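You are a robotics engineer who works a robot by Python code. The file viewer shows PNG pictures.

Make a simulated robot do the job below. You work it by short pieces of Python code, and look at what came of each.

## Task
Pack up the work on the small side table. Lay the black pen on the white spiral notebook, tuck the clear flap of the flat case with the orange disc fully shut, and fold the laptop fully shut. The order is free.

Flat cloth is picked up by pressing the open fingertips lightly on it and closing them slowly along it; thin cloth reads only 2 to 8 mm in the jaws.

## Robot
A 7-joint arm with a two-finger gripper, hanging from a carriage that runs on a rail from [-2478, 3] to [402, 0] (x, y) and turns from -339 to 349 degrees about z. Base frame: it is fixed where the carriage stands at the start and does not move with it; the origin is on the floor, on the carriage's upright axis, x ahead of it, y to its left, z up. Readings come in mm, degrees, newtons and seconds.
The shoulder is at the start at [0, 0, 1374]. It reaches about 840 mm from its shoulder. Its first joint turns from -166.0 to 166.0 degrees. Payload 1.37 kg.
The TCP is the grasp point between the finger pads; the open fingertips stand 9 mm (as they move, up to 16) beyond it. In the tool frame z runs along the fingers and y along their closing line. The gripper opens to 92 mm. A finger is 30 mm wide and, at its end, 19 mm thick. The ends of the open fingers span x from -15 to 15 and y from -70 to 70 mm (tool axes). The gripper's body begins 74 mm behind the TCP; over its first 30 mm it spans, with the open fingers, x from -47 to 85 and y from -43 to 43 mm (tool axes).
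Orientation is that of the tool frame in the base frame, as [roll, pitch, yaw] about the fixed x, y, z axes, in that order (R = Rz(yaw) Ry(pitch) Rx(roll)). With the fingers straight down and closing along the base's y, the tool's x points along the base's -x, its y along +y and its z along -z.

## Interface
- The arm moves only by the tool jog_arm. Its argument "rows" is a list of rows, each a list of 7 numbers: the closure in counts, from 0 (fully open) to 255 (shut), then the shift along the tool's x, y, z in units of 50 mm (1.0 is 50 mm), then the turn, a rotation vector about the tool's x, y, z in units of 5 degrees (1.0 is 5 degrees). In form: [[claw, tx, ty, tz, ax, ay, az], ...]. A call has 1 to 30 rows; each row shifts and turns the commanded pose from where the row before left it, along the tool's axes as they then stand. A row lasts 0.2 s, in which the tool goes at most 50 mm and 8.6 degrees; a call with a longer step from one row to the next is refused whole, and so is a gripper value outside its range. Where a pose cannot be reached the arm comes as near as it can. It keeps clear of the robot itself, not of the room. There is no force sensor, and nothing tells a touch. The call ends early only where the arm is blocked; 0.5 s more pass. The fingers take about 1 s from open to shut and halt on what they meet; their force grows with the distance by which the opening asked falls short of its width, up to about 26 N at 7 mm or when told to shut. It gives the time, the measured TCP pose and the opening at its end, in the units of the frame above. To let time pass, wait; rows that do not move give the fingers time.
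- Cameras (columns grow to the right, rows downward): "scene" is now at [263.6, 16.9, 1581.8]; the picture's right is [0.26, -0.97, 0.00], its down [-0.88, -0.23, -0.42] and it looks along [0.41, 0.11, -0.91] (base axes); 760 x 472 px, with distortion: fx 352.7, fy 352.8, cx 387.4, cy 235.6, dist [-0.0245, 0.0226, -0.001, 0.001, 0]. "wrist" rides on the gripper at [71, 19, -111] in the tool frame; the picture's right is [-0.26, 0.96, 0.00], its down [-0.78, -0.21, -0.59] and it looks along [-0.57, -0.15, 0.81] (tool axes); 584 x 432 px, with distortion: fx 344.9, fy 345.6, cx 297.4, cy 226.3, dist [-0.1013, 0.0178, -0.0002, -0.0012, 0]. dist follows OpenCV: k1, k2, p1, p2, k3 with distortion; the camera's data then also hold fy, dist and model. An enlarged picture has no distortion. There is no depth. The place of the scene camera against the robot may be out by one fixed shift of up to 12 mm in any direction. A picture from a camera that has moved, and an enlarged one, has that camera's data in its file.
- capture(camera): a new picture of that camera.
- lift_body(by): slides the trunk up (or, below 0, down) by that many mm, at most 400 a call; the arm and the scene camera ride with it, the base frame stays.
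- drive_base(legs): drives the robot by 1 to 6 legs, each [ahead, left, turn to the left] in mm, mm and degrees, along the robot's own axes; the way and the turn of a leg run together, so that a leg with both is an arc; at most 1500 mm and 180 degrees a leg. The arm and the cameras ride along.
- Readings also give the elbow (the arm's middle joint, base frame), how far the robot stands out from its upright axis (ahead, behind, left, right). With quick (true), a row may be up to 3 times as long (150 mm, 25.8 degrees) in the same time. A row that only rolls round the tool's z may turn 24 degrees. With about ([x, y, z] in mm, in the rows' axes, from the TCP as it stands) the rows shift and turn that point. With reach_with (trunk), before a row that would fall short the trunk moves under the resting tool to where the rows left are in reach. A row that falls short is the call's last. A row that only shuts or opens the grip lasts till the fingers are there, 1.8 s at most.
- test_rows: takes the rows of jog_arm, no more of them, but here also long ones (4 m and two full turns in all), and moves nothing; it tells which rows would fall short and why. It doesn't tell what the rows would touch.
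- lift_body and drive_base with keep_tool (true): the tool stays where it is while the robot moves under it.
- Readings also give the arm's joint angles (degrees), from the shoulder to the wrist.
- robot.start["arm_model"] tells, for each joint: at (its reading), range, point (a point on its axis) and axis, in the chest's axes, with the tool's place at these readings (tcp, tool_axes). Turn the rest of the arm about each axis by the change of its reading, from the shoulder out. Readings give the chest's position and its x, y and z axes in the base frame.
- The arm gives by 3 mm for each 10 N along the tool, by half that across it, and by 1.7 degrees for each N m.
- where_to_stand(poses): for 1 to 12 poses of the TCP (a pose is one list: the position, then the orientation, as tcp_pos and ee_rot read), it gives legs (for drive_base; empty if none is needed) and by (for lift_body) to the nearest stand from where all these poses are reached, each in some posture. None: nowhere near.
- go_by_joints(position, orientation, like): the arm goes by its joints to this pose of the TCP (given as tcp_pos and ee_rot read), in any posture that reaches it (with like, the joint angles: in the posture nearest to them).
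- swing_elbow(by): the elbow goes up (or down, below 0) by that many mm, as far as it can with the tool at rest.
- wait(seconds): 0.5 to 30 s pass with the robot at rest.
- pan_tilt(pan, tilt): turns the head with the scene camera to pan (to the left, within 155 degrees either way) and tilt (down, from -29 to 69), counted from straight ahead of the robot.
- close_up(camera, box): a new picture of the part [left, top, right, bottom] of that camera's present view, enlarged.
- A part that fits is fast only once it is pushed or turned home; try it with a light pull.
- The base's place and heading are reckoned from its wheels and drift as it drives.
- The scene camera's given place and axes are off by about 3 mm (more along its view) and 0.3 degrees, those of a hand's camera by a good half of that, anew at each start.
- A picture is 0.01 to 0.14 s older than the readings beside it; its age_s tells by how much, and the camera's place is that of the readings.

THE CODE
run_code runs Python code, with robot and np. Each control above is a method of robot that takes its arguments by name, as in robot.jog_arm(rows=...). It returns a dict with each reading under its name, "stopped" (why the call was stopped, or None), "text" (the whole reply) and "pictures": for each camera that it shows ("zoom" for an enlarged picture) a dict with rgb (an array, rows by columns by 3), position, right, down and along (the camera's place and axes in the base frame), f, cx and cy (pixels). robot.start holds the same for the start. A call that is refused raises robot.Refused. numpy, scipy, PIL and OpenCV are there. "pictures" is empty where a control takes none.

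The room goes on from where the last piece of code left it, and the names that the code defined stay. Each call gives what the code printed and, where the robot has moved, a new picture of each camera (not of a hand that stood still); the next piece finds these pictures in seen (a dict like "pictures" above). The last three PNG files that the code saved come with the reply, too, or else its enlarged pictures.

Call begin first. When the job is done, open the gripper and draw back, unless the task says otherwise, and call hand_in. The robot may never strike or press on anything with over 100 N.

Request:
begin()

```text
The code runs in /workdir/runs/start0.
t: 0.0
tcp_pos: [217.0, 205.7, 1052.6]
ee_rot: [-179.9, 0.0, 179.9]
finger_gap: 91.5
joint angles: [-55.1, -49.5, 93.0, 71.7, 0.0, -115.2, 55.1]
elbow: [7.7, 14.0, 1183.1]
trunk travel left (down, up): [-412.0, 248.0]
robot x, y, heading: [-5.0, 1.5, -0.0]
stands out: [300.0, 147.0, 291.0, 182.0]
chest position: [-0.2, 0.5, 1374.5]
chest axes: [[1.0, 0.0, 0.0], [0.0, 1.0, 0.0], [0.0, 0.0, 1.0]]
head pan, tilt: [14.9, 64.9]
at 0 s; pictures: scene, wrist
```

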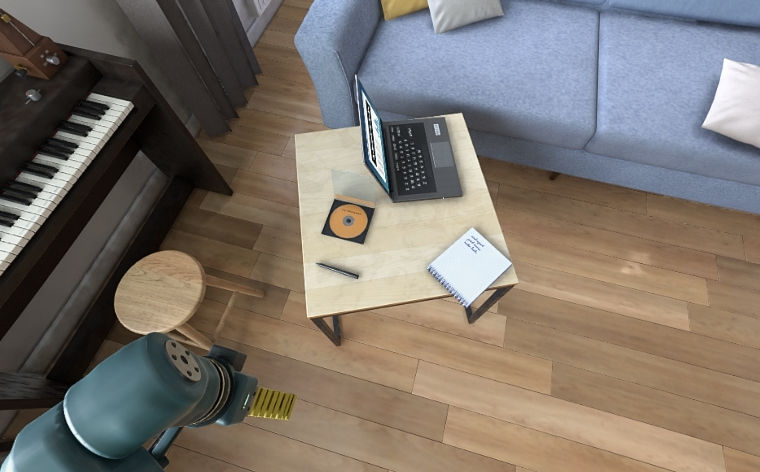

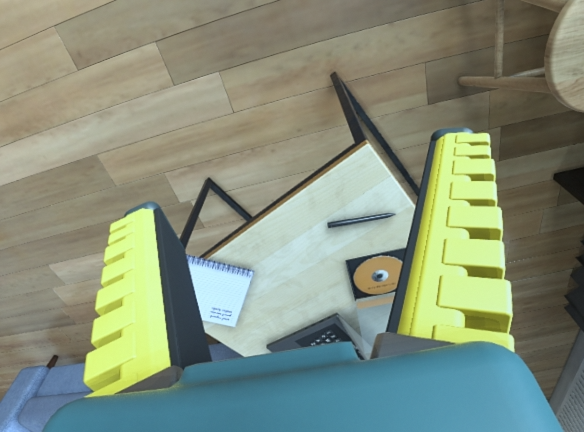

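```python
import json
s=robot.start
for k,v in s.items():
    if k not in('pictures',): print(k, v)
for c,p in s['pictures'].items():
    print(c,{k:v for k,v in p.items() if k!='rgb'})
r=robot.close_up(camera='scene',box=[280,60,540,330])
print(r['text'])
print({k:v for k,v in r['pictures']['zoom'].items() if k!='rgb'}, r['pictures']['zoom']['rgb'].shape)
```

```text
stopped None
text t: 0.0
tcp_pos: [217.0, 205.7, 1052.6]
ee_rot: [-179.9, 0.0, 179.9]
finger_gap: 91.5
joint angles: [-55.1, -49.5, 93.0, 71.7, 0.0, -115.2, 55.1]
elbow: [7.7, 14.0, 1183.1]
trunk travel left (down, up): [-412.0, 248.0]
robot x, y, heading: [-5.0, 1.5, -0.0]
stands out: [300.0, 147.0, 291.0, 182.0]
chest position: [-0.2, 0.5, 1374.5]
chest axes: [[1.0, 0.0, 0.0], [0.0, 1.0, 0.0], [0.0, 0.0, 1.0]]
head pan, tilt: [14.9, 64.9]
t 0.0
tcp_pos [217.0, 205.7, 1052.6]
ee_rot [-179.9, 0.0, 179.9]
finger_gap 91.5
joint angles [-55.1, -49.5, 93.0, 71.7, 0.0, -115.2, 55.1]
elbow [7.7, 14.0, 1183.1]
trunk travel left (down, up) [-412.0, 248.0]
robot x, y, heading [-5.0, 1.5, -0.0]
stands out [300.0, 147.0, 291.0, 182.0]
chest position [-0.2, 0.5, 1374.5]
chest axes [[1.0, 0.0, 0.0], [0.0, 1.0, 0.0], [0.0, 0.0, 1.0]]
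head pan, tilt [14.9, 64.9]
arm_model {'at': [-55.06, -49.52, 92.96, 71.73, 0.0, -115.16, 55.07], 'range': [[-164.0, 164.0], [-66.0, 124.0], [-26.0, 95.0], [2.0, 147.0], [-164.0, 164.0], [-115.0, 115.0], [-172.0, 172.0]], 'point': [[0.0, 0.0, 98.3], [0.0, 0.0, 0.0], [-67.9, -97.2, -101.2], [8.1, 11.5, -190.3], [64.9, 92.9, -182.4], [217.1, 205.3, -98.1], [217.1, 205.2, -168.1]], 'axis': [[0.0, 0.0, -1.0], [0.8197, -0.5727, 0.0], [0.8197, -0.5727, 0.0], [0.8197, -0.5727, 0.0], [0.5184, 0.7419, 0.4252], [0.8197, -0.5728, 0.0], [0.0001, 0.0, -1.0]], 'slides': [False, False, False, False, False, False, False], 'tcp': [217.1, 205.2, -321.1], 'tool_axes': [[-1.0, 0.0002, -0.0001], [0.0002, 1.0, 0.0], [0.0001, 0.0, -1.0]]}
scene {'position': array([ 263.6,   16.9, 1581.8]), 'right': array([ 0.2568, -0.9665,  0.    ]), 'down': array([-0.8756, -0.2326, -0.4234]), 'along': array([ 0.4092,  0.1087, -0.9059]), 'f': 352.7, 'cx': 387.4, 'cy': 235.6, 'fy': 352.8, 'dist': array([-0.0245,  0.0226, -0.001 ,  0.001 ,  0.    ]), 'model': 'radial', 'age_s': 0.029}
wrist {'position': array([ 146.6,  224.7, 1162.6]), 'right': array([2.611e-01, 9.653e-01, 1.000e-04]), 'down': array([ 0.7799, -0.2111,  0.5892]), 'along': array([ 0.5688, -0.1538, -0.808 ]), 'f': 344.9, 'cx': 297.4, 'cy': 226.3, 'fy': 345.6, 'dist': array([-0.1013,  0.0178, -0.0002, -0.0012,  0.    ]), 'model': 'radial', 'age_s': 0.052}
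1.74 times; it has an f, cx and cy of its own
{'position': array([ 263.6,   16.9, 1581.8]), 'right': array([ 0.2568, -0.9665,  0.    ]), 'down': array([-0.8756, -0.2326, -0.4234]), 'along': array([ 0.4092,  0.1087, -0.9059]), 'f': 614.5, 'cx': 340.6, 'cy': 307.2, 'age_s': 0.029} (473, 760, 3)
at 0 s; pictures: 002_zoom.png
```

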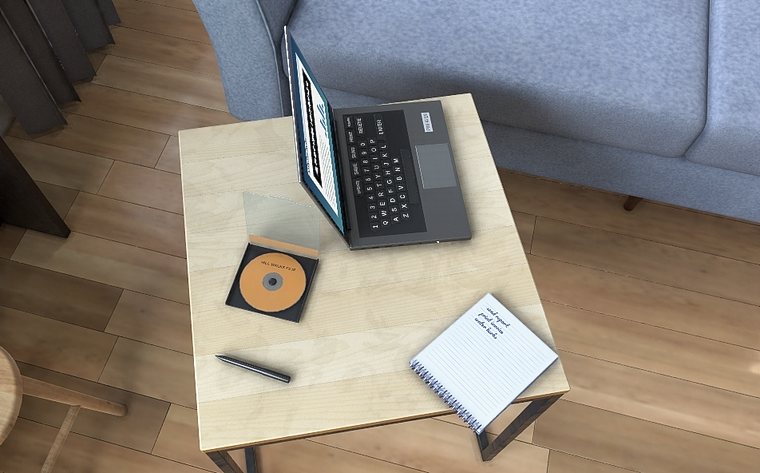

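```python
import cv2
from PIL import Image
from scipy.spatial.transform import Rotation as Rot
np.set_printoptions(precision=1,suppress=True,linewidth=160)
def ray(p,u,v):
    f=p['f']; fy=p.get('fy',f)
    if 'dist' in p and p['dist'] is not None:
        K=np.array([[f,0,p['cx']],[0,fy,p['cy']],[0,0,1.]])
        x,y=cv2.undistortPoints(np.array([[[u,v]]],float),K,np.array(p['dist'],float))[0,0]
    else:
        x=(u-p['cx'])/f;y=(v-p['cy'])/fy
    d=x*np.array(p['right'])+y*np.array(p['down'])+np.array(p['along'])
    return np.array(p['position'],float),d/np.linalg.norm(d)
def onz(p,u,v,z):
    o,d=ray(p,u,v); return o+d*(z-o[2])/d[2]
def tri(obs):
    A=np.zeros((3,3));b=np.zeros(3);R=[]
    for p,u,v in obs:
        o,d=ray(p,u,v);M=np.eye(3)-np.outer(d,d);A+=M;b+=M@o;R.append((o,M))
    X=np.linalg.solve(A,b)
    return X,np.array([np.linalg.norm(M@(X-o)) for o,M in R])
def proj(p,X):
    X=np.atleast_2d(np.array(X,float))-np.array(p['position'])
    x=X@p['right'];y=X@p['down'];z=X@p['along'];x=x/z;y=y/z
    if 'dist' in p and p['dist'] is not None:
        k1,k2,p1,p2,k3=p['dist'];r2=x*x+y*y;s=1+k1*r2+k2*r2**2+k3*r2**3
        x,y=x*s+2*p1*x*y+p2*(r2+2*x*x),y*s+p1*(r2+2*y*y)+2*p2*x*y
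    return np.stack([x*p['f']+p['cx'],y*p.get('fy',p['f'])+p['cy']],1)
def zoom(cam,box,name=None):
    r=robot.close_up(camera=cam,box=box);p=r['pictures']['zoom']
    if name: Image.fromarray(p['rgb']).save(name)
    return p
S0=robot.start['pictures']['scene'];W0=robot.start['pictures']['wrist']
z1=zoom('scene',[300,160,400,290],'z1.png')
z2=zoom('scene',[340,65,480,215],'z2.png')
z3=zoom('wrist',[180,130,430,360],'z3.png')
for a,b in [((307,318),(368,140)),((317,264),(396,213)),((358,277),(328,224)),((349,221),(380,276))]:
    print(tri([(S0,*a),(W0,*b)]))
```

```text
(array([406.2, 287.5, 583.7]), array([3.1, 3.1]))
(array([565.2, 314.8, 595.5]), array([0.7, 0.7]))
(array([554.4, 180.8, 600.9]), array([2.8, 2.8]))
(array([723. , 262.8, 603.8]), array([0.3, 0.3]))
at 0 s; pictures: z1.png, z2.png, z3.png
```

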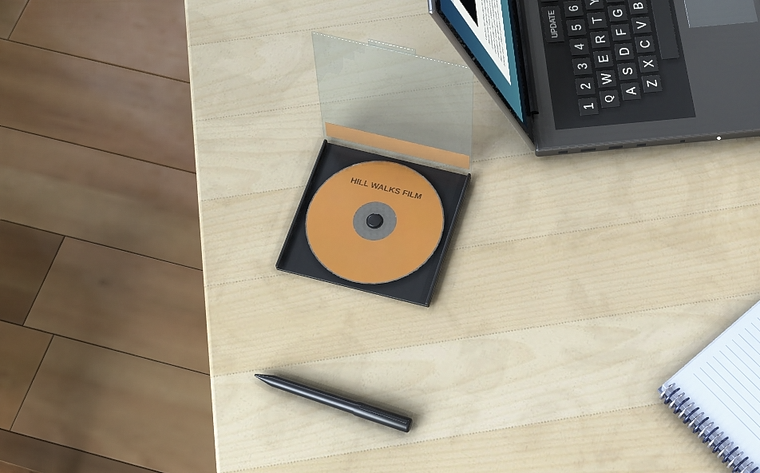

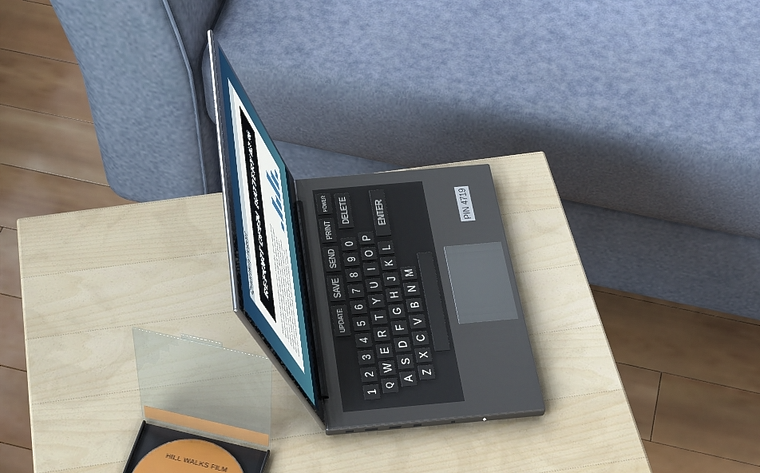

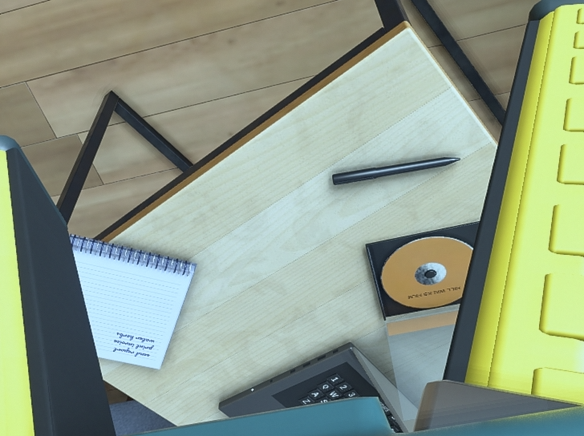

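```python
zt=595
for n,(u,v) in dict(t1=(307,318),t2=(518,282),t3=(462,113),t4=(295,135)).items(): print(n,onz(S0,u,v,zt))
for n,(u,v) in dict(c1=(276,268),c2=(429,306),c3=(471,175),c4=(326,140),pen_tip=(255,375),pen_end=(411,425)).items(): print(n,onz(z1,u,v,zt+8))
for n,(u,v) in dict(l1=(327,433),l2=(545,413),l3=(490,164),l4=(296,180)).items(): print(n,onz(z2,u,v,zt+15))
for n,(u,v) in dict(n1=(427,268),n2=(472,227),n3=(512,264),n4=(467,307)).items(): print(n,onz(S0,u,v,zt+10))
print(robot.where_to_stand(poses=[[560,250,600,180,0,180],[600,-100,610,180,0,180]])['text'])
print(robot.where_to_stand(poses=[[1000,200,850,180,0,180],[1000,-50,620,180,0,180]])['text'])
```

```text
t1 [406.1 287.2 595. ]
t2 [ 662.6 -271.1  595. ]
t3 [1263.3   -2.7  595. ]
t4 [1007.9  556.7  595. ]
c1 [659.4 332.4 603. ]
c2 [659.  197.3 603. ]
c3 [788.6 197.3 603. ]
c4 [789.8 331.5 603. ]
pen_tip [563.8 316.8 603. ]
pen_end [555.6 181.6 603. ]
l1 [819.7 145.8 610. ]
l2 [899.8 -63.7 610. ]
l3 [1213.8   54.   610. ]
l4 [1133.4  263.4  610. ]
n1 [633.3  -5.  605. ]
n2 [ 800.4 -111.4  605. ]
n3 [ 709.7 -245.1  605. ]
n4 [ 548.8 -137.7  605. ]
legs: [[226.2, -0.3, 0.0]]
by: -300.0
legs: None
by: None
at 0 s; pictures: scene, wrist
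```

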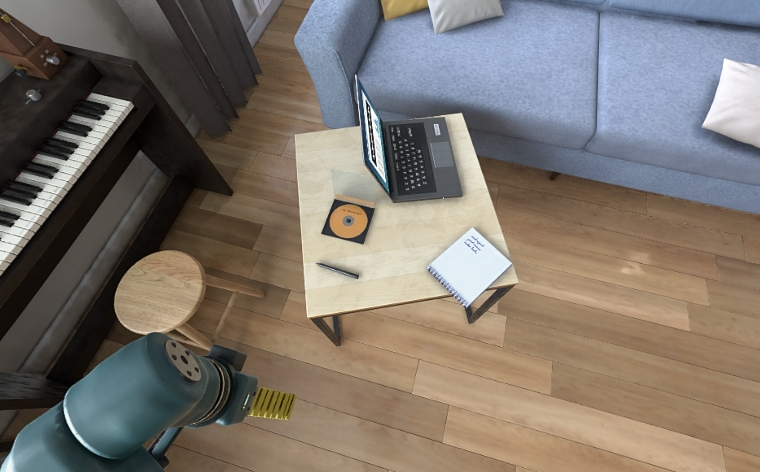

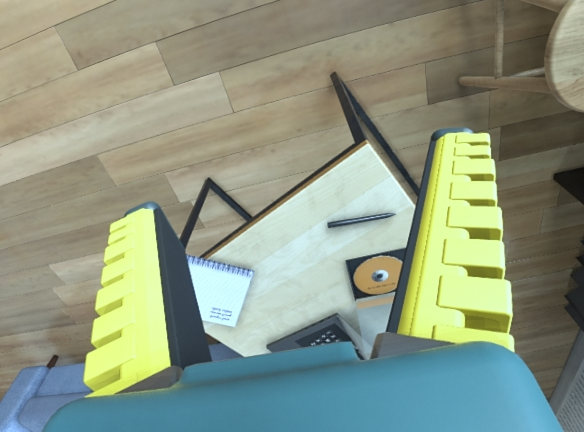

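```python
r=robot.drive_base(legs=[[380,0,0]]);print(r['text'])
r=robot.pan_tilt(pan=14.9,tilt=69);print(r['text'])
```

```text
t: 2.5
tcp_pos: [600.1, 202.6, 1052.7]
ee_rot: [180.0, -0.1, 179.5]
finger_gap: 91.5
joint angles: [-55.0, -49.5, 93.0, 71.7, 0.0, -115.2, 55.1]
elbow: [388.6, 11.2, 1183.8]
trunk travel left (down, up): [-412.0, 248.0]
robot x, y, heading: [380.1, 0.4, -0.4]
stands out: [300.0, 147.0, 291.0, 181.0]
chest position: [380.8, -1.1, 1373.0]
chest axes: [[1.0, -0.0064, 0.0], [0.0064, 1.0, 0.0], [0.0, 0.0, 1.0]]
head pan, tilt: [14.9, 64.9]
t: 3.5
tcp_pos: [601.3, 203.0, 1051.8]
ee_rot: [180.0, -0.1, 179.5]
finger_gap: 91.5
joint angles: [-55.1, -49.5, 93.0, 71.7, 0.0, -115.2, 55.1]
elbow: [392.4, 9.0, 1183.7]
trunk travel left (down, up): [-412.0, 248.0]
robot x, y, heading: [380.6, 0.4, -0.4]
stands out: [296.0, 147.0, 291.0, 182.0]
chest position: [381.3, -1.1, 1373.0]
chest axes: [[1.0, -0.0063, 0.0], [0.0063, 1.0, 0.0], [0.0, 0.0, 1.0]]
head pan, tilt: [14.9, 68.7]
at 4 s; pictures: scene, wrist
```

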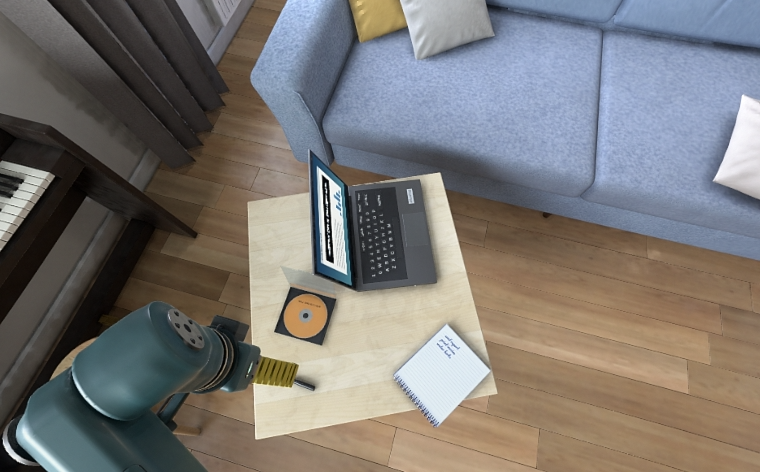

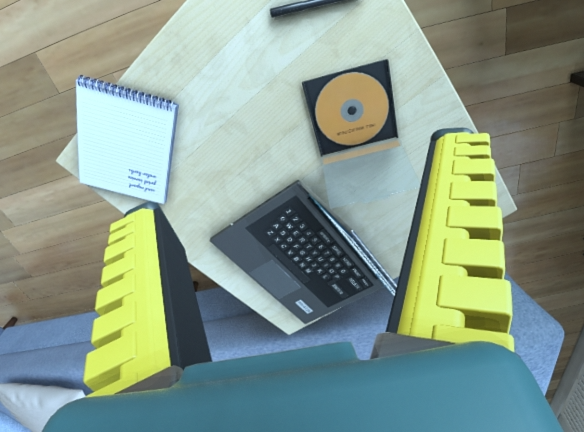

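```python
S1=seen['scene'];W1=seen['wrist']
z4=zoom('scene',[280,140,450,300],'z1.png')
z5=zoom('scene',[260,250,360,355],'z2.png')
z6=zoom('wrist',[200,40,440,330],'z3.png')
```

```text
at 4 s; pictures: z1.png, z2.png, z3.png
```

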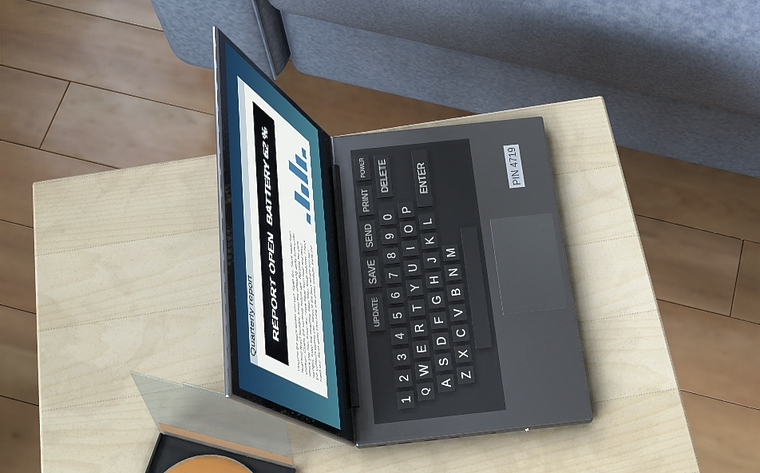

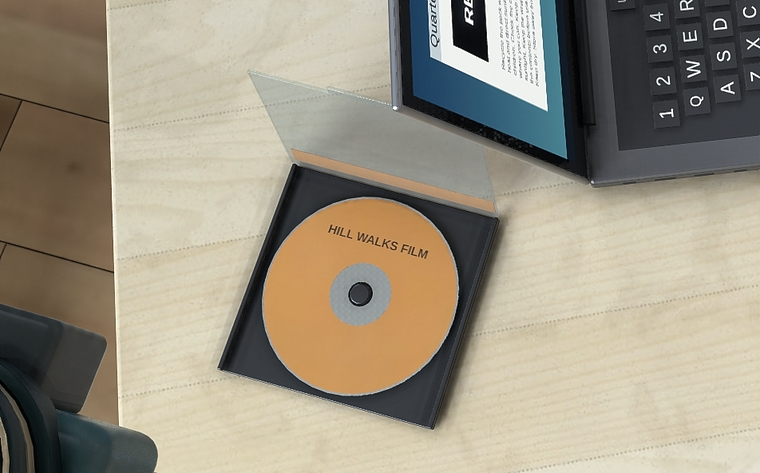

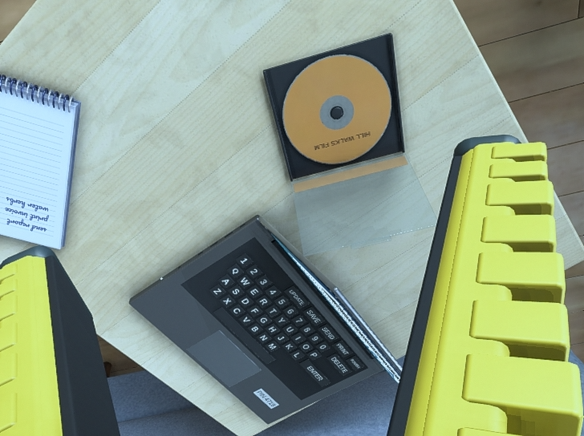

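```python
P={}
P['lid_near']=[(z2,235,310),(z4,227,396)]
P['lid_far']=[(z2,210,31),(z4,215,27)]
P['l1']=[(z2,327,433),(z4,357,446)]
P['l2']=[(z2,545,413),(z4,593,420)]
P['l3']=[(z2,490,164),(z4,542,117)]
P['tab_far_r']=[(z2,544,152),(z4,603,97)]
P['tab_far_l']=[(z2,17,219),(z4,33,183)]
P['flapL']=[(z1,313,32),(z5,248,71)]
P['c1']=[(z1,276,268),(z5,218,369)]
P['c2']=[(z1,429,306),(z5,434,429)]
P['c3']=[(z1,471,175),(z5,498,218)]
P['c4']=[(z1,326,140),(z5,293,164)]
P['hub']=[(z1,374,221),(z5,360,294)]
P['hubw']=[(z3,430,273),(z6,337,112)]
P['c2w']=[(z3,365,244),(z6,263,70)]
P['l2w']=[(z3,219,404),(z6,129,300)]
P['l1w']=[(z3,349,342),(z6,257,215)]
P['lid_near_w']=[(z2,235,310),(z4,227,396),(z6,335,289)]
P['flapR']=[(z1,473,68),(z6,305,255)]
for k,v in P.items(): print(k,*tri(v))
```

```text
lid_near [796.  223.3 819. ] [0.4 0.4]
lid_far [1105.8  340.2  819.2] [0.5 0.5]
l1 [825.6 148.  599.9] [0.8 0.8]
l2 [906.9 -64.2 599.1] [0.5 0.5]
l3 [1213.6   55.   610.3] [1. 1.]
tab_far_r [1265.2   -2.8  592.8] [0.5 0.5]
tab_far_l [1010.6  559.6  593.9] [0.3 0.3]
flapL [813.6 332.9 732.4] [0.9 0.9]
c1 [661.4 334.8 598.3] [0.8 0.8]
c2 [661.1 198.6 597.7] [0.3 0.3]
c3 [790.5 198.8 599.6] [0.8 0.8]
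c4 [790.2 332.8 602.6] [1.2 1.2]
hub [724.8 266.8 600.1] [0.3 0.3]
hubw [721.  262.6 603.4] [0.5 0.5]
c2w [657.2 194.8 600. ] [0.4 0.4]
l2w [901.8 -66.8 606. ] [0.7 0.7]
l1w [822.6 142.3 601.1] [0.4 0.4]
lid_near_w [794.2 221.3 822.4] [0.9 1.8 2.2]
flapR [808.3 196.9 738.7] [0.6 0.6]
at 4 s; pictures: none, as the robot has not moved
```

```python
AM=robot.start['arm_model']
def fk(q,chest=np.zeros(3),CA=np.eye(3)):
    T=np.eye(4);pts=[]
    for i in range(7):
        p=np.array(AM['point'][i]);a=np.array(AM['axis'][i]);a=a/np.linalg.norm(a)
        pts.append(T[:3,:3]@p+T[:3,3])
        Ri=Rot.from_rotvec(a*np.radians(q[i]-AM['at'][i])).as_matrix()
        Ti=np.eye(4);Ti[:3,:3]=Ri;Ti[:3,3]=p-Ri@p
        T=T@Ti
    tcp=T[:3,:3]@np.array(AM['tcp'])+T[:3,3];R=T[:3,:3]@np.array(AM['tool_axes']).T
    return CA@tcp+chest,CA@R,np.array([CA@p+chest for p in pts])
last=r
def E2R(e): return Rot.from_euler('xyz',e,degrees=True).as_matrix()
def R2E(R): return Rot.from_matrix(R).as_euler('xyz',degrees=True)
def cur(): return np.array(last['tcp_pos'],float),E2R(last['ee_rot'])
def rep(r):
    global last
    last=r
    print('t',r['t'],'tcp',r['tcp_pos'],'rot',r['ee_rot'],'gap',r['finger_gap'],'q',r['joint angles'],'chest',r['chest position'],'stopped',r['stopped'])
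    if r['stopped'] or 'short' in r['text']: print(r['text'])
    return r
def mkrows(wps,claw,step=30,astep=6,start=None):
    p,R=start if start is not None else cur()
    rows=[]
    for pt,Rt in wps:
        pt=np.array(pt,float)
        if Rt is None: Rt=R
        rv=Rot.from_matrix(R.T@Rt).as_rotvec()
        n=int(max(1,np.ceil(np.linalg.norm(pt-p)/step-1e-6),np.ceil(np.degrees(np.linalg.norm(rv))/astep-1e-6)))
        d=(pt-p)/n;dR=Rot.from_rotvec(rv/n).as_matrix()
        for i in range(n):
            rows.append([claw]+list(R.T@d/50)+list(np.degrees(rv/n)/5))
            R=R@dR;p=p+d
    return [[float(x) for x in row] for row in rows]
CLAW=0
def go(wps,claw=None,step=30,astep=6,start=None,**kw):
    global CLAW
    if claw is not None: CLAW=claw
    rows=mkrows(wps,CLAW,step,astep,start)
    for i in range(0,len(rows),30):
        r=rep(robot.jog_arm(rows=rows[i:i+30],**kw))
        if r['stopped']: break
    return r
def test(wps,step=45,astep=8,start=None):
    rows=mkrows(wps,CLAW,step,astep,start)
    print(len(rows),robot.test_rows(rows=rows[:30])['text'])
def grip(c):
    global CLAW
    CLAW=c
    return rep(robot.jog_arm(rows=[[c,0,0,0,0,0,0]]))
def Rtool(z,x):
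    z=np.array(z,float);z/=np.linalg.norm(z);x=np.array(x,float);x=x-z*(x@z);x/=np.linalg.norm(x)
    return np.stack([x,np.cross(z,x),z],1)
def Rdown(a): # tool x heading (deg)
    return Rtool([0,0,-1],[np.cos(np.radians(a)),np.sin(np.radians(a)),0])
rep(robot.lift_body(by=-230))
test([([560,250,760],Rdown(270)),([560,250,612],Rdown(270))])
test([([560,250,760],Rdown(90)),([560,250,612],Rdown(90))])
```

```text
t 7.0 tcp [600.3, 203.8, 823.9] rot [180.0, -0.1, 179.5] gap 91.5 q [-55.0, -48.9, 91.8, 72.5, 0.0, -115.5, 55.1] chest [381.6, -0.3, 1146.2] stopped None
16 every row is in reach
16 every row is in reach
at 7 s; pictures: scene, wrist
```

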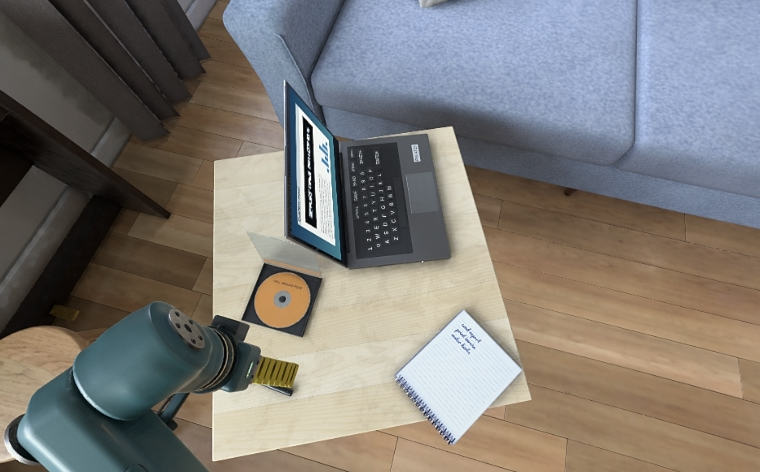

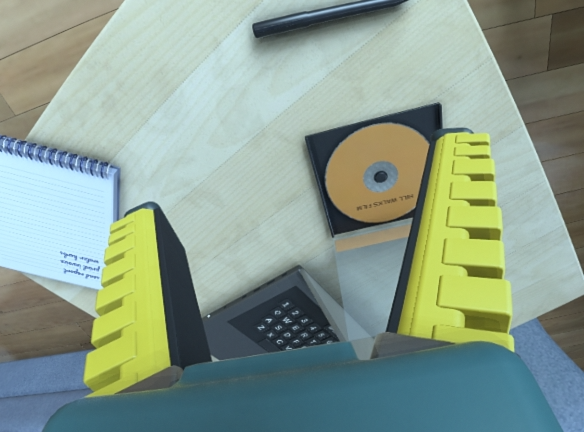

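```python
S2=seen['scene'];W2=seen['wrist']
z7=zoom('scene',[230,215,360,345],'z1.png')
z8=zoom('wrist',[280,200,430,370],'z2.png')
z9=zoom('scene',[380,300,540,450],'z3.png')
```

```text
at 7 s; pictures: z1.png, z2.png, z3.png
```

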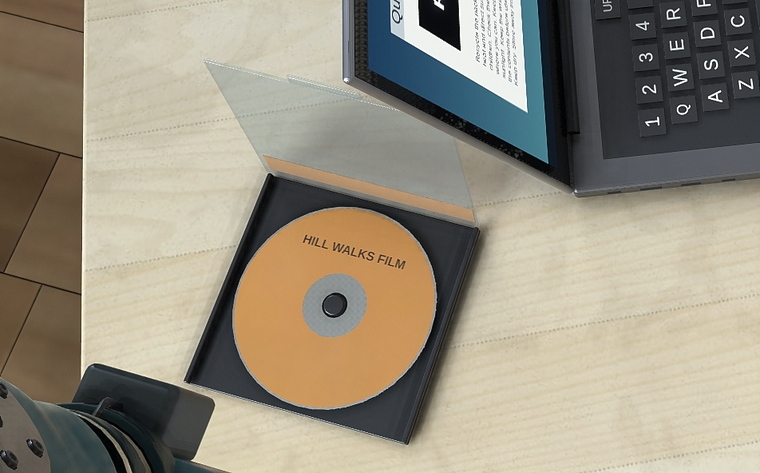

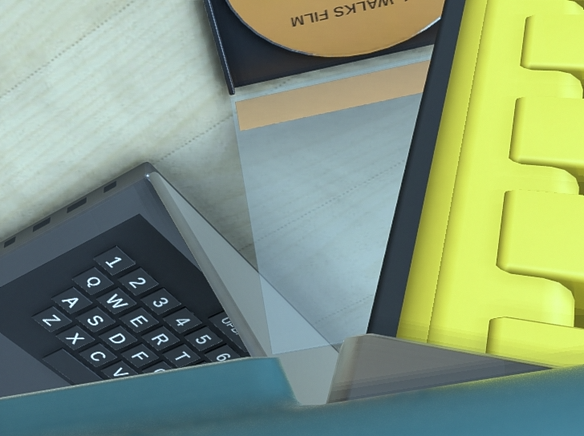

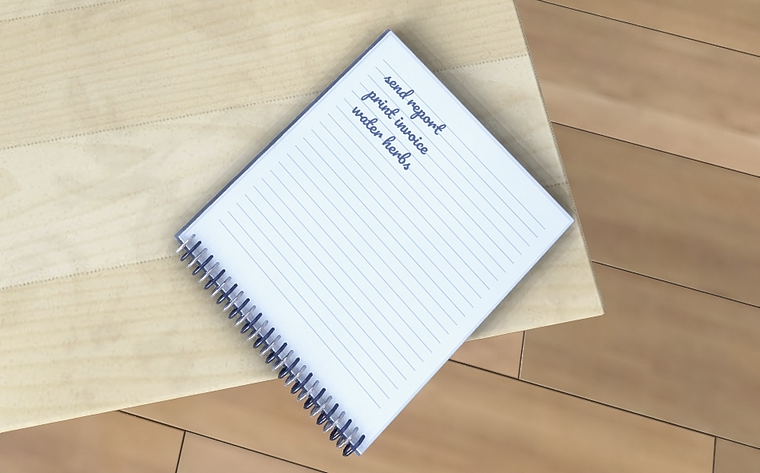

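```python
go([([560,250,800],Rdown(266.5)),([560,250,720],None)],step=30,astep=7)
```

```text
t 10.8 tcp [559.8, 249.6, 717.8] rot [-180.0, 0.0, -93.3] gap 91.5 q [-66.3, -44.5, 79.4, 65.2, 0.0, -100.1, -20.8] chest [382.2, -0.7, 1143.9] stopped None
at 11 s; pictures: scene, wrist
```

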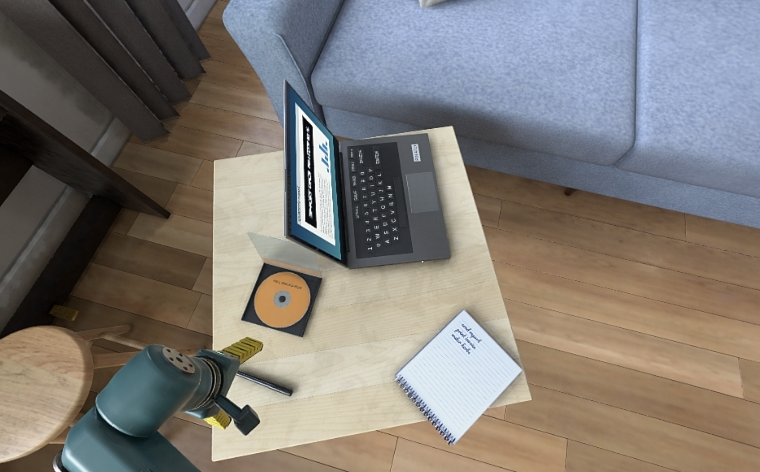

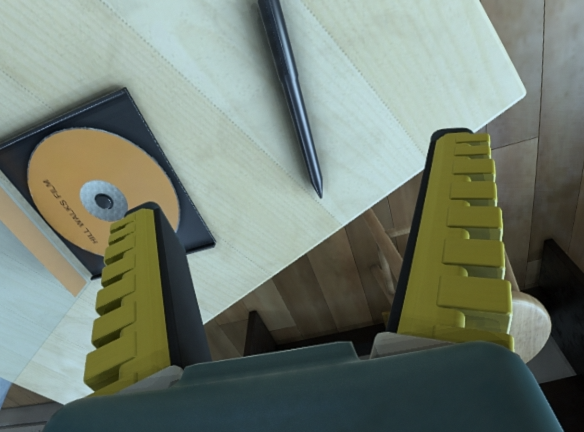

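```python
W3=seen['wrist'];S3=seen['scene']
a1=zoom('wrist',[220,0,380,220],'z1.png')
go([([600,170,720],None)])
W4=robot.capture(camera='wrist')['pictures']['wrist']
a2=zoom('wrist',[230,20,470,290],'z2.png')
```

```text
t 11.9 tcp [599.1, 169.5, 721.1] rot [179.9, 0.2, -93.3] gap 91.5 q [-50.9, -53.4, 80.1, 73.4, 0.2, -100.0, -36.2] chest [382.1, -0.5, 1143.9] stopped None
at 12 s; pictures: scene, wrist, z1.png, z2.png
```

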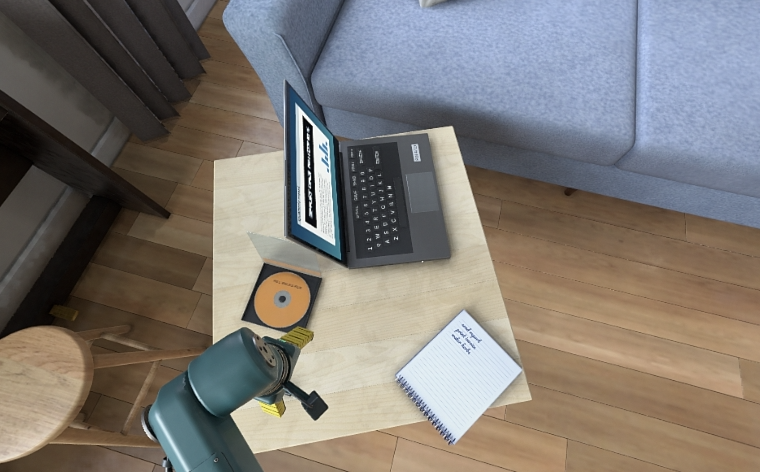

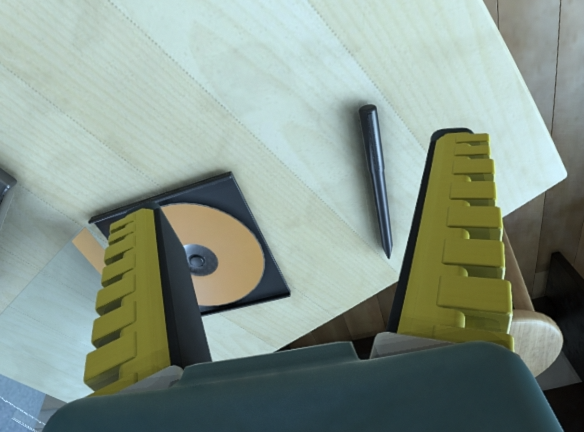

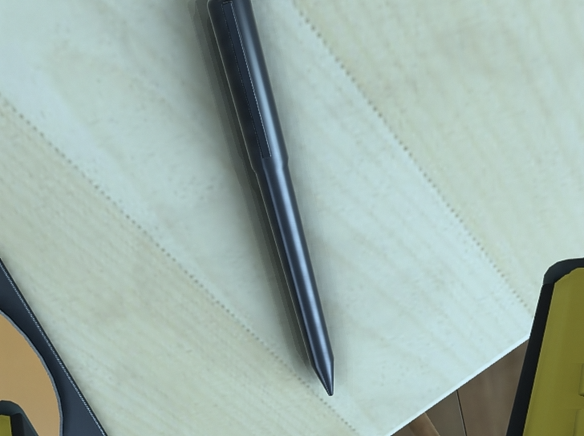

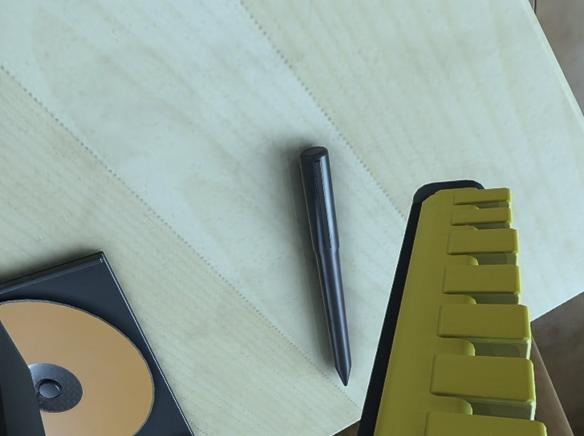

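```python
print('tip',*tri([(a1,331,395),(a2,345,385)]), *tri([(a1,331,395),(a2,345,385),(z3,461,158)]))
print('tabcorner',*tri([(W3,526,94),(W4,567,176)]))
print('c2',*tri([(W3,125,87),(W4,231,171)]))
print('c1',*tri([(W3,216,244),(W4,291,293)]))
print('end',*tri([(a2,314,151),(W2,254,30),(W1,271,13)]))
for z in (598,600,602): print(z,onz(a2,314,151,z),onz(a1,331,395,z),onz(a2,345,385,z),onz(a1,267,168,z),onz(a2,325,250,z))
print('w',np.linalg.norm(onz(a2,301,160,601)-onz(a2,329,155,601)),np.linalg.norm(onz(a1,282,260,601)-onz(a1,309,254,601)))
grip(255)
Wc=robot.capture(camera='wrist')['pictures']['wrist']
```

```text
tip [563.5 317.  603.2] [0.5 0.5] [562.9 316.  603.3] [1.4 0.5 1.9]
tabcorner [406.  285.3 595.5] [0.1 0.1]
c2 [660.3 195.8 601.3] [0.8 0.8]
c1 [660.6 332.8 602. ] [0.9 0.9]
end [552. 178. 608.] [1.8 1.9 1. ]
598 [552.8 182.  598. ] [564.5 320.5 598. ] [562.8 321.6 598. ] [560.1 228.3 598. ] [557.3 230.9 598. ]
600 [553.  181.3 600. ] [564.3 319.3 600. ] [562.9 319.7 600. ] [559.9 227.9 600. ] [557.4 229.7 600. ]
602 [553.2 180.6 602. ] [564.  318.1 602. ] [563.  317.8 602. ] [559.7 227.5 602. ] [557.6 228.6 602. ]
w 12.046213838698328 9.888205606187192
t 13.0 tcp [599.2, 169.3, 721.0] rot [180.0, 0.1, -93.2] gap 0.0 q [-50.9, -53.4, 80.1, 73.4, 0.1, -100.0, -36.2] chest [382.2, -0.7, 1143.9] stopped None
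at 13 s; pictures: scene, wrist
```

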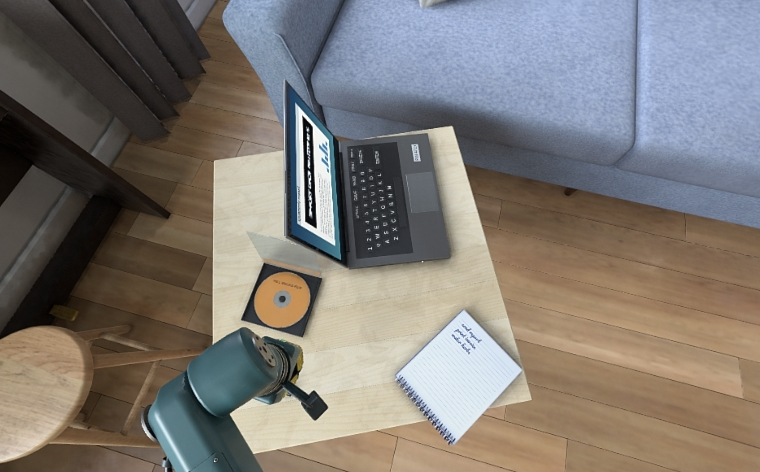

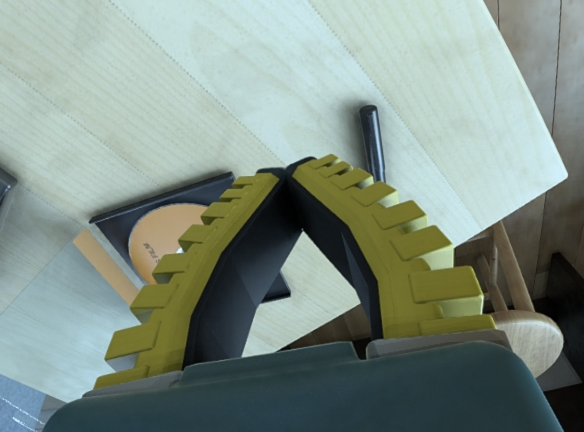

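```python
b1=zoom('wrist',[230,130,350,250],'z1.png')
p,R=cur()
def toolray(pic,u,v):
    o,d=ray(pic,u,v);p,R=cur();return R.T@(o-p),R.T@d
o,d=toolray(Wc,286,169)
for x in (15,10,7,5,0): print(x,o+d*(x-o[0])/d[0])
grip(150)
b2=zoom('wrist',[180,110,420,290],'z2.png')
```

```text
15 [15.  -0.4  7.8]
10 [10.  -2.2 18.3]
7 [ 7.  -3.2 24.6]
5 [ 5.  -3.9 28.8]
0 [ 0.  -5.7 39.4]
t 13.8 tcp [599.2, 169.3, 721.0] rot [180.0, 0.1, -93.2] gap 38.6 q [-50.9, -53.4, 80.1, 73.3, 0.1, -100.0, -36.2] chest [382.2, -0.7, 1143.9] stopped None
at 14 s; pictures: scene, wrist, z1.png, z2.png
```

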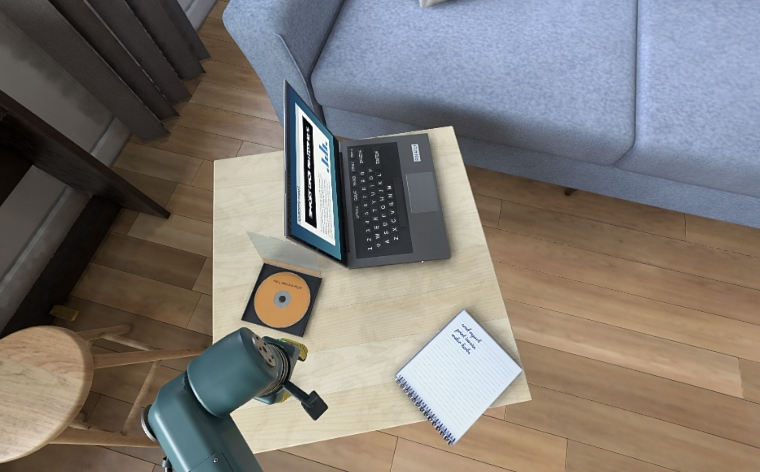

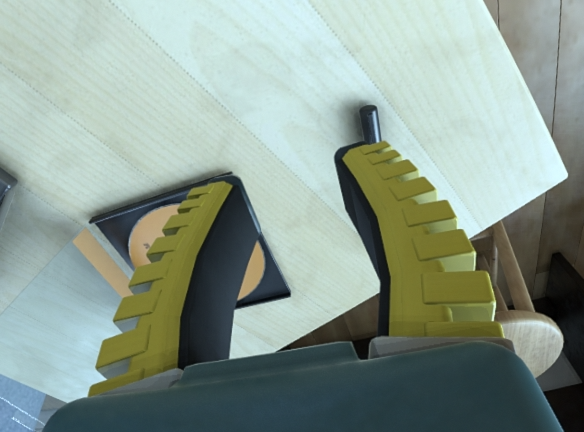

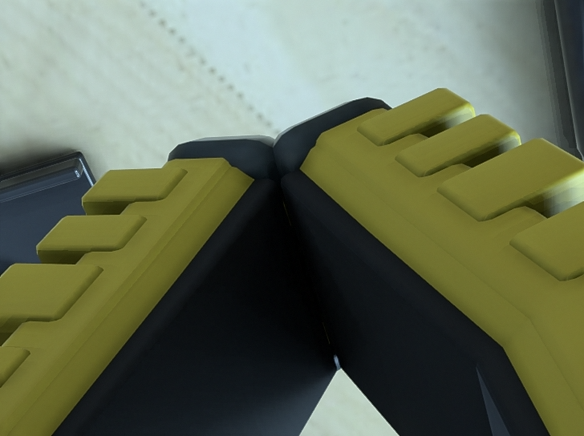

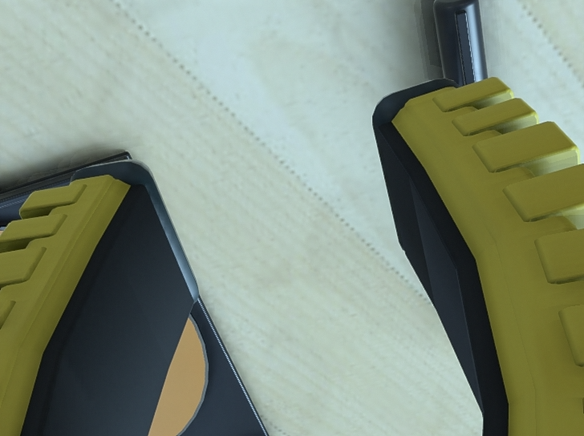

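```python
def atx(pic,u,v,x):
    o,d=toolray(pic,u,v);return o+d*(x-o[0])/d[0]
for uv,x in [((278,178),15),((338,365),-15),((372,98),15),((178,146),15),((275,140),13),((300,170),15),((252,178),15),((503,348),15)]: print('shut',uv,atx(b1,*uv,x))
for uv,x in [((143,168),15),((196,296),-15),((375,118),15),((400,245),-15),((440,80),15),((80,168),15),((473,258),15),((45,348),15)]: print('half',uv,atx(b2,*uv,x))
```

```text
shut (278, 178) [15.  -0.2  0.1]
shut (338, 365) [-15.   -1.8   8.4]
shut (372, 98) [15.   9.9 13. ]
shut (178, 146) [ 15.  -11.9  13.3]
shut (275, 140) [13.  -1.5 13. ]
shut (300, 170) [15.   2.1  0.7]
shut (252, 178) [15.  -2.9  1.5]
shut (503, 348) [ 15.   18.1 -35.3]
half (143, 168) [ 15.  -20.2  10.4]
half (196, 296) [-15.  -21.6  14.2]
half (375, 118) [15.  18.5  7.5]
half (400, 245) [-15.   17.8  16. ]
half (440, 80) [15.  29.8 15.2]
half (80, 168) [ 15.  -32.7  16.6]
half (473, 258) [ 15.   25.9 -33.7]
half (45, 348) [ 15.  -26.6 -33. ]
at 14 s; pictures: none, as the robot has not moved
```

```python
Rp=Rdown(265.6)
go([([558,243,700],Rp),([558,243,640],Rp)],step=25)
p,R=cur();W5=robot.capture(camera='wrist')['pictures']['wrist']
b3=zoom('wrist',[170,30,430,320],'z1.png')
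```

```text
t 15.7 tcp [560.9, 244.3, 637.8] rot [-179.9, -0.4, -94.6] gap 38.6 q [-66.0, -39.4, 69.0, 58.8, -0.2, -88.7, -19.7] chest [382.2, -0.7, 1143.9] stopped None
at 16 s; pictures: scene, wrist, z1.png
```

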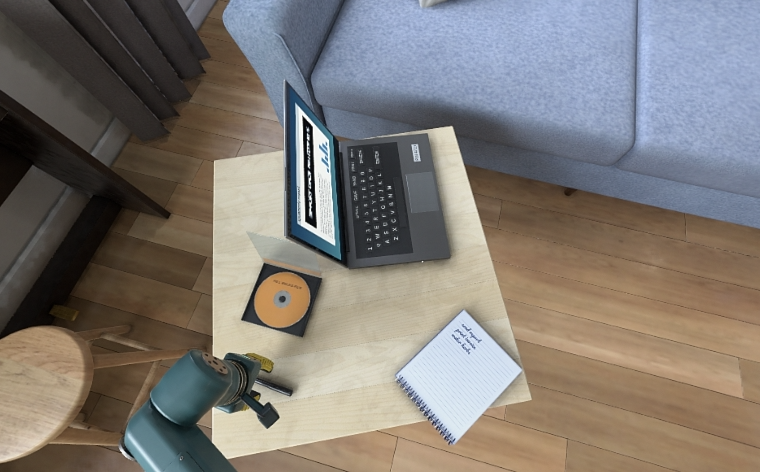

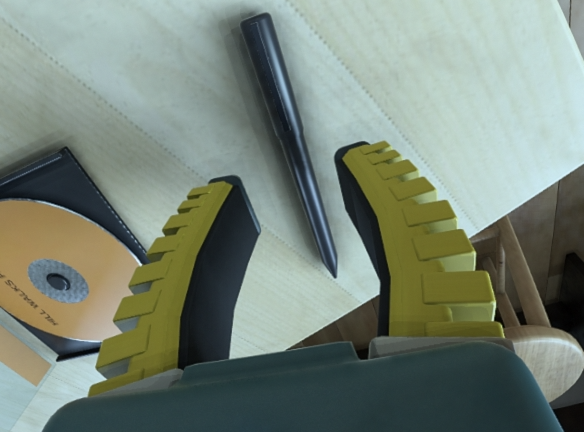

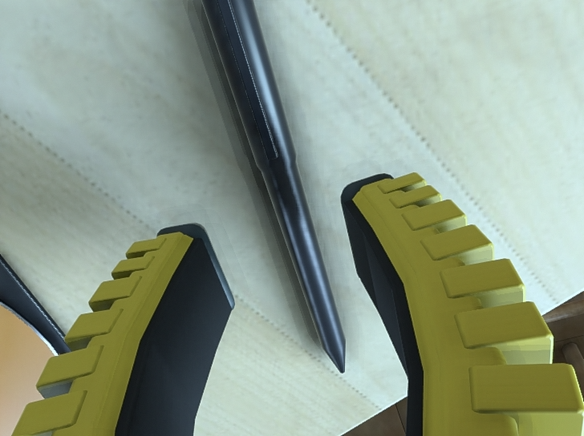

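```python
print(onz(W5,256,20,601),onz(b3,276,165,601),onz(b3,343,372,601))
print(*tri([(b3,343,372),(a1,331,395),(a2,345,385)]))
print(*tri([(W5,67,147),(W3,125,87),(W4,231,171)]))
go([([558.5,241,622],Rp)],step=10,claw=170)
```

```text
[553. 180. 601.] [557.2 228.  601. ] [562.2 320.2 601. ]
[563.  318.1 602.3] [1.2 1.  0.4]
[660.7 196.  599.7] [0.5 1.1 0.7]
t 16.6 tcp [557.1, 240.8, 623.6] rot [179.9, 0.2, -94.6] gap 32.0 q [-65.8, -39.7, 67.3, 58.4, 0.1, -85.9, -19.9] chest [382.2, -0.8, 1143.9] stopped None
at 17 s; pictures: scene, wrist
```

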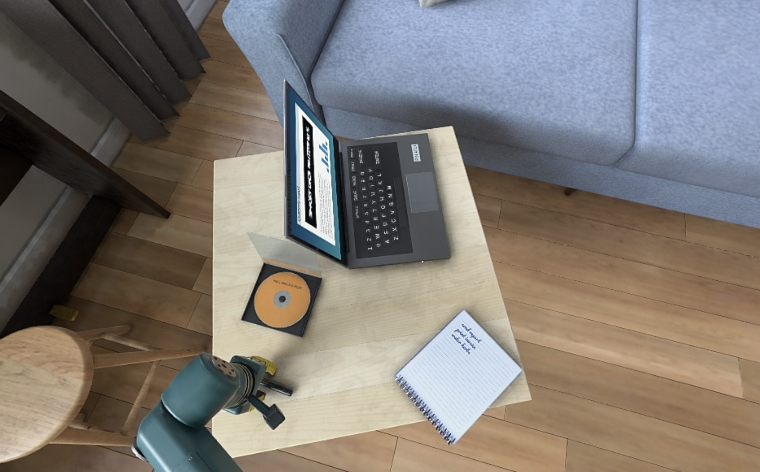

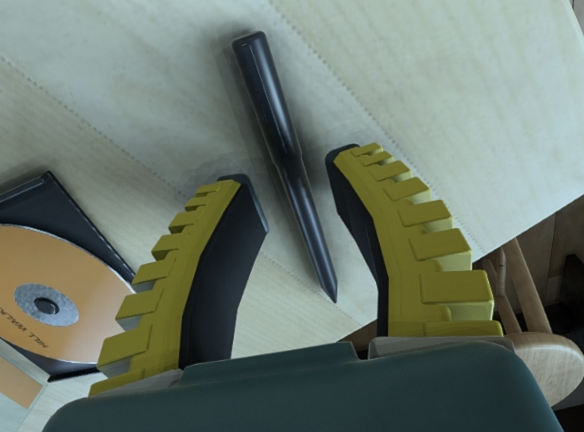

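```python
go([([557.8,241,611],Rp)],step=6)
rep(robot.jog_arm(rows=[[c,0,0,0,0,0,0] for c in (190,205,220,235,255)]));CLAW=255
```

```text
t 17.7 tcp [559.0, 241.4, 614.0] rot [179.9, 0.1, -94.1] gap 31.2 q [-65.7, -38.3, 66.0, 57.0, 0.1, -84.7, -20.6] chest [382.1, -1.0, 1144.0] stopped None
t 19.9 tcp [558.8, 241.8, 614.3] rot [-179.7, 0.4, -94.2] gap 9.3 q [-66.0, -38.3, 65.8, 57.0, -0.2, -84.1, -20.3] chest [382.2, -0.6, 1143.9] stopped None
at 20 s; pictures: scene, wrist
```

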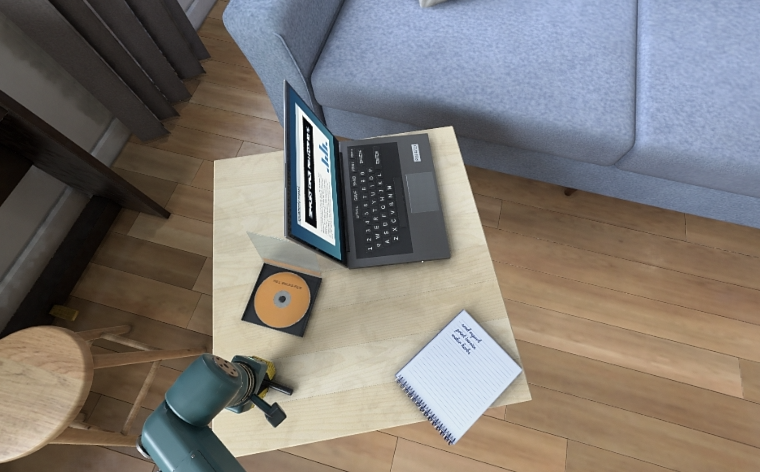

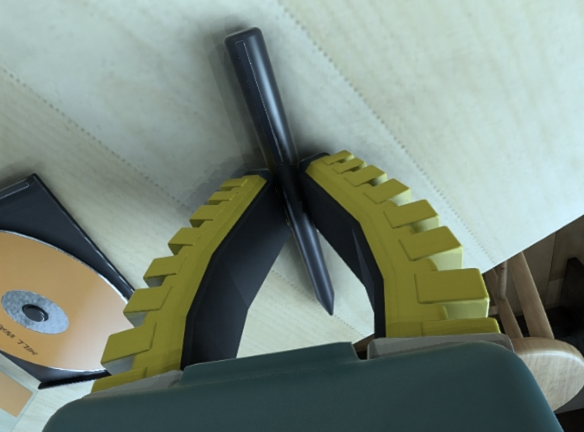

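```python
Wg=seen['wrist']
go([([558.8,241.8,634],Rp)],step=7)
b4=zoom('wrist',[180,10,430,330],'z1.png')
```

```text
t 21.0 tcp [558.0, 241.5, 630.3] rot [180.0, -0.2, -94.6] gap 6.7 q [-65.9, -39.7, 67.9, 58.9, -0.1, -87.3, -19.8] chest [382.3, -0.7, 1143.9] stopped None
at 21 s; pictures: scene, wrist, z1.png
```

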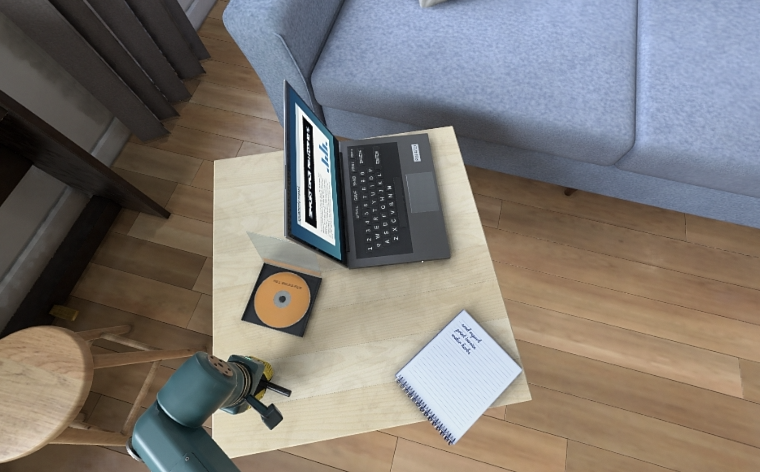

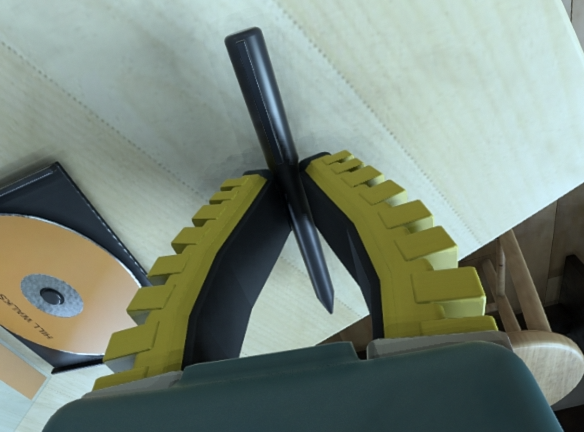

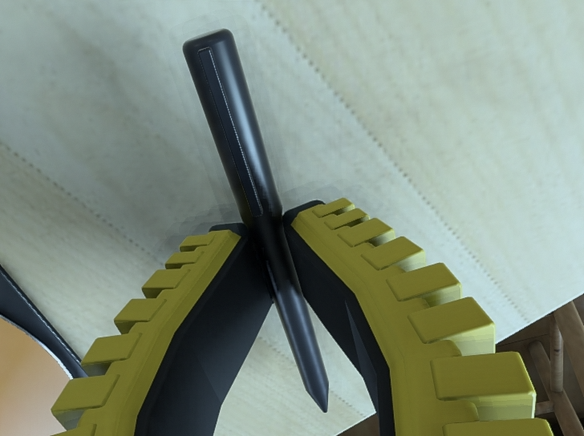

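```python
Rn=Rdown(147.5)
go([([558,241,700],Rp),([590,60,700],Rdown(215)),([640,-105,700],Rn)],step=25,astep=6)
W6=robot.capture(camera='wrist')['pictures']['wrist']
```

```text
t 26.3 tcp [641.5, -104.1, 700.9] rot [179.9, -0.2, 147.7] gap 6.7 q [9.1, -49.2, 74.8, 76.6, 0.2, -102.4, 22.9] chest [381.4, -0.6, 1123.2] stopped None
at 26 s; pictures: scene, wrist
```

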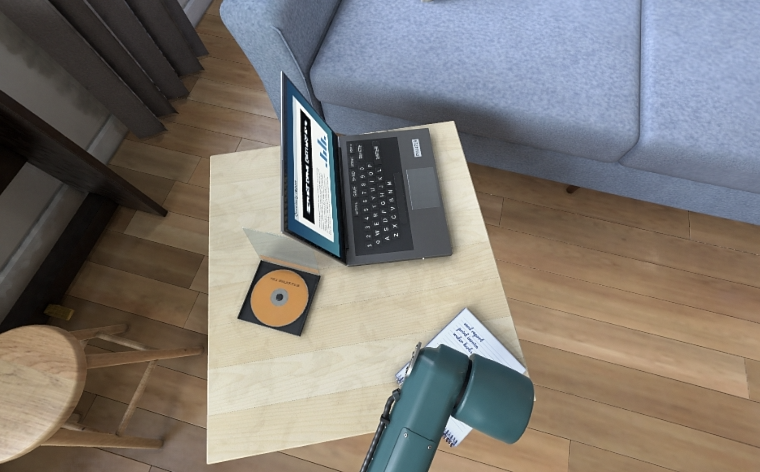

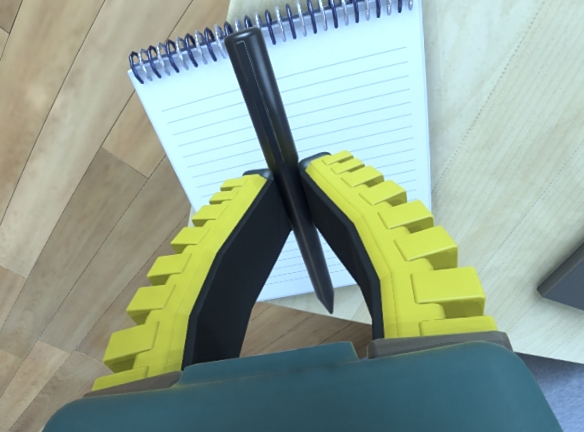

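```python
print('n4',*tri([(W6,127,72),(W1,76,78)]),*tri([(W6,127,72),(z9,359,453)]))
print('n3',*tri([(W1,78,182),(z9,574,220)]))
print('n2',*tri([(W1,164,205),(z9,391,30),(z3,161,368)]))
print('n1',*tri([(W1,178,104),(z9,178,236),(W2,117,168)]))
for uv in [(359,453),(574,220),(391,30),(178,236)]: print(onz(z9,*uv,610))
go([([672,-126,660],Rn)],step=15)
W7=robot.capture(camera='wrist')['pictures']['wrist']
```

```text
n4 [ 545.6 -148.3  602.5] [0.2 0.2] [ 555.5 -127.6  647.5] [0.2 0.2]
n3 [ 705.7 -238.3  626.5] [3.7 3.7]
n2 [ 797.3 -112.9  613.1] [2.8 3.1 2.2]
n1 [634.8  -5.3 608.7] [1.9 4.7 3.4]
[ 551.1 -135.2  610. ]
[ 710.6 -242.4  610. ]
[ 798.8 -110.5  610. ]
[639.2  -3.8 610. ]
t 27.6 tcp [671.5, -127.1, 662.0] rot [180.0, 0.0, 147.9] gap 6.7 q [12.0, -37.0, 68.5, 63.8, -0.1, -95.4, 19.8] chest [382.1, -1.0, 1130.4] stopped None
at 28 s; pictures: scene, wrist
```

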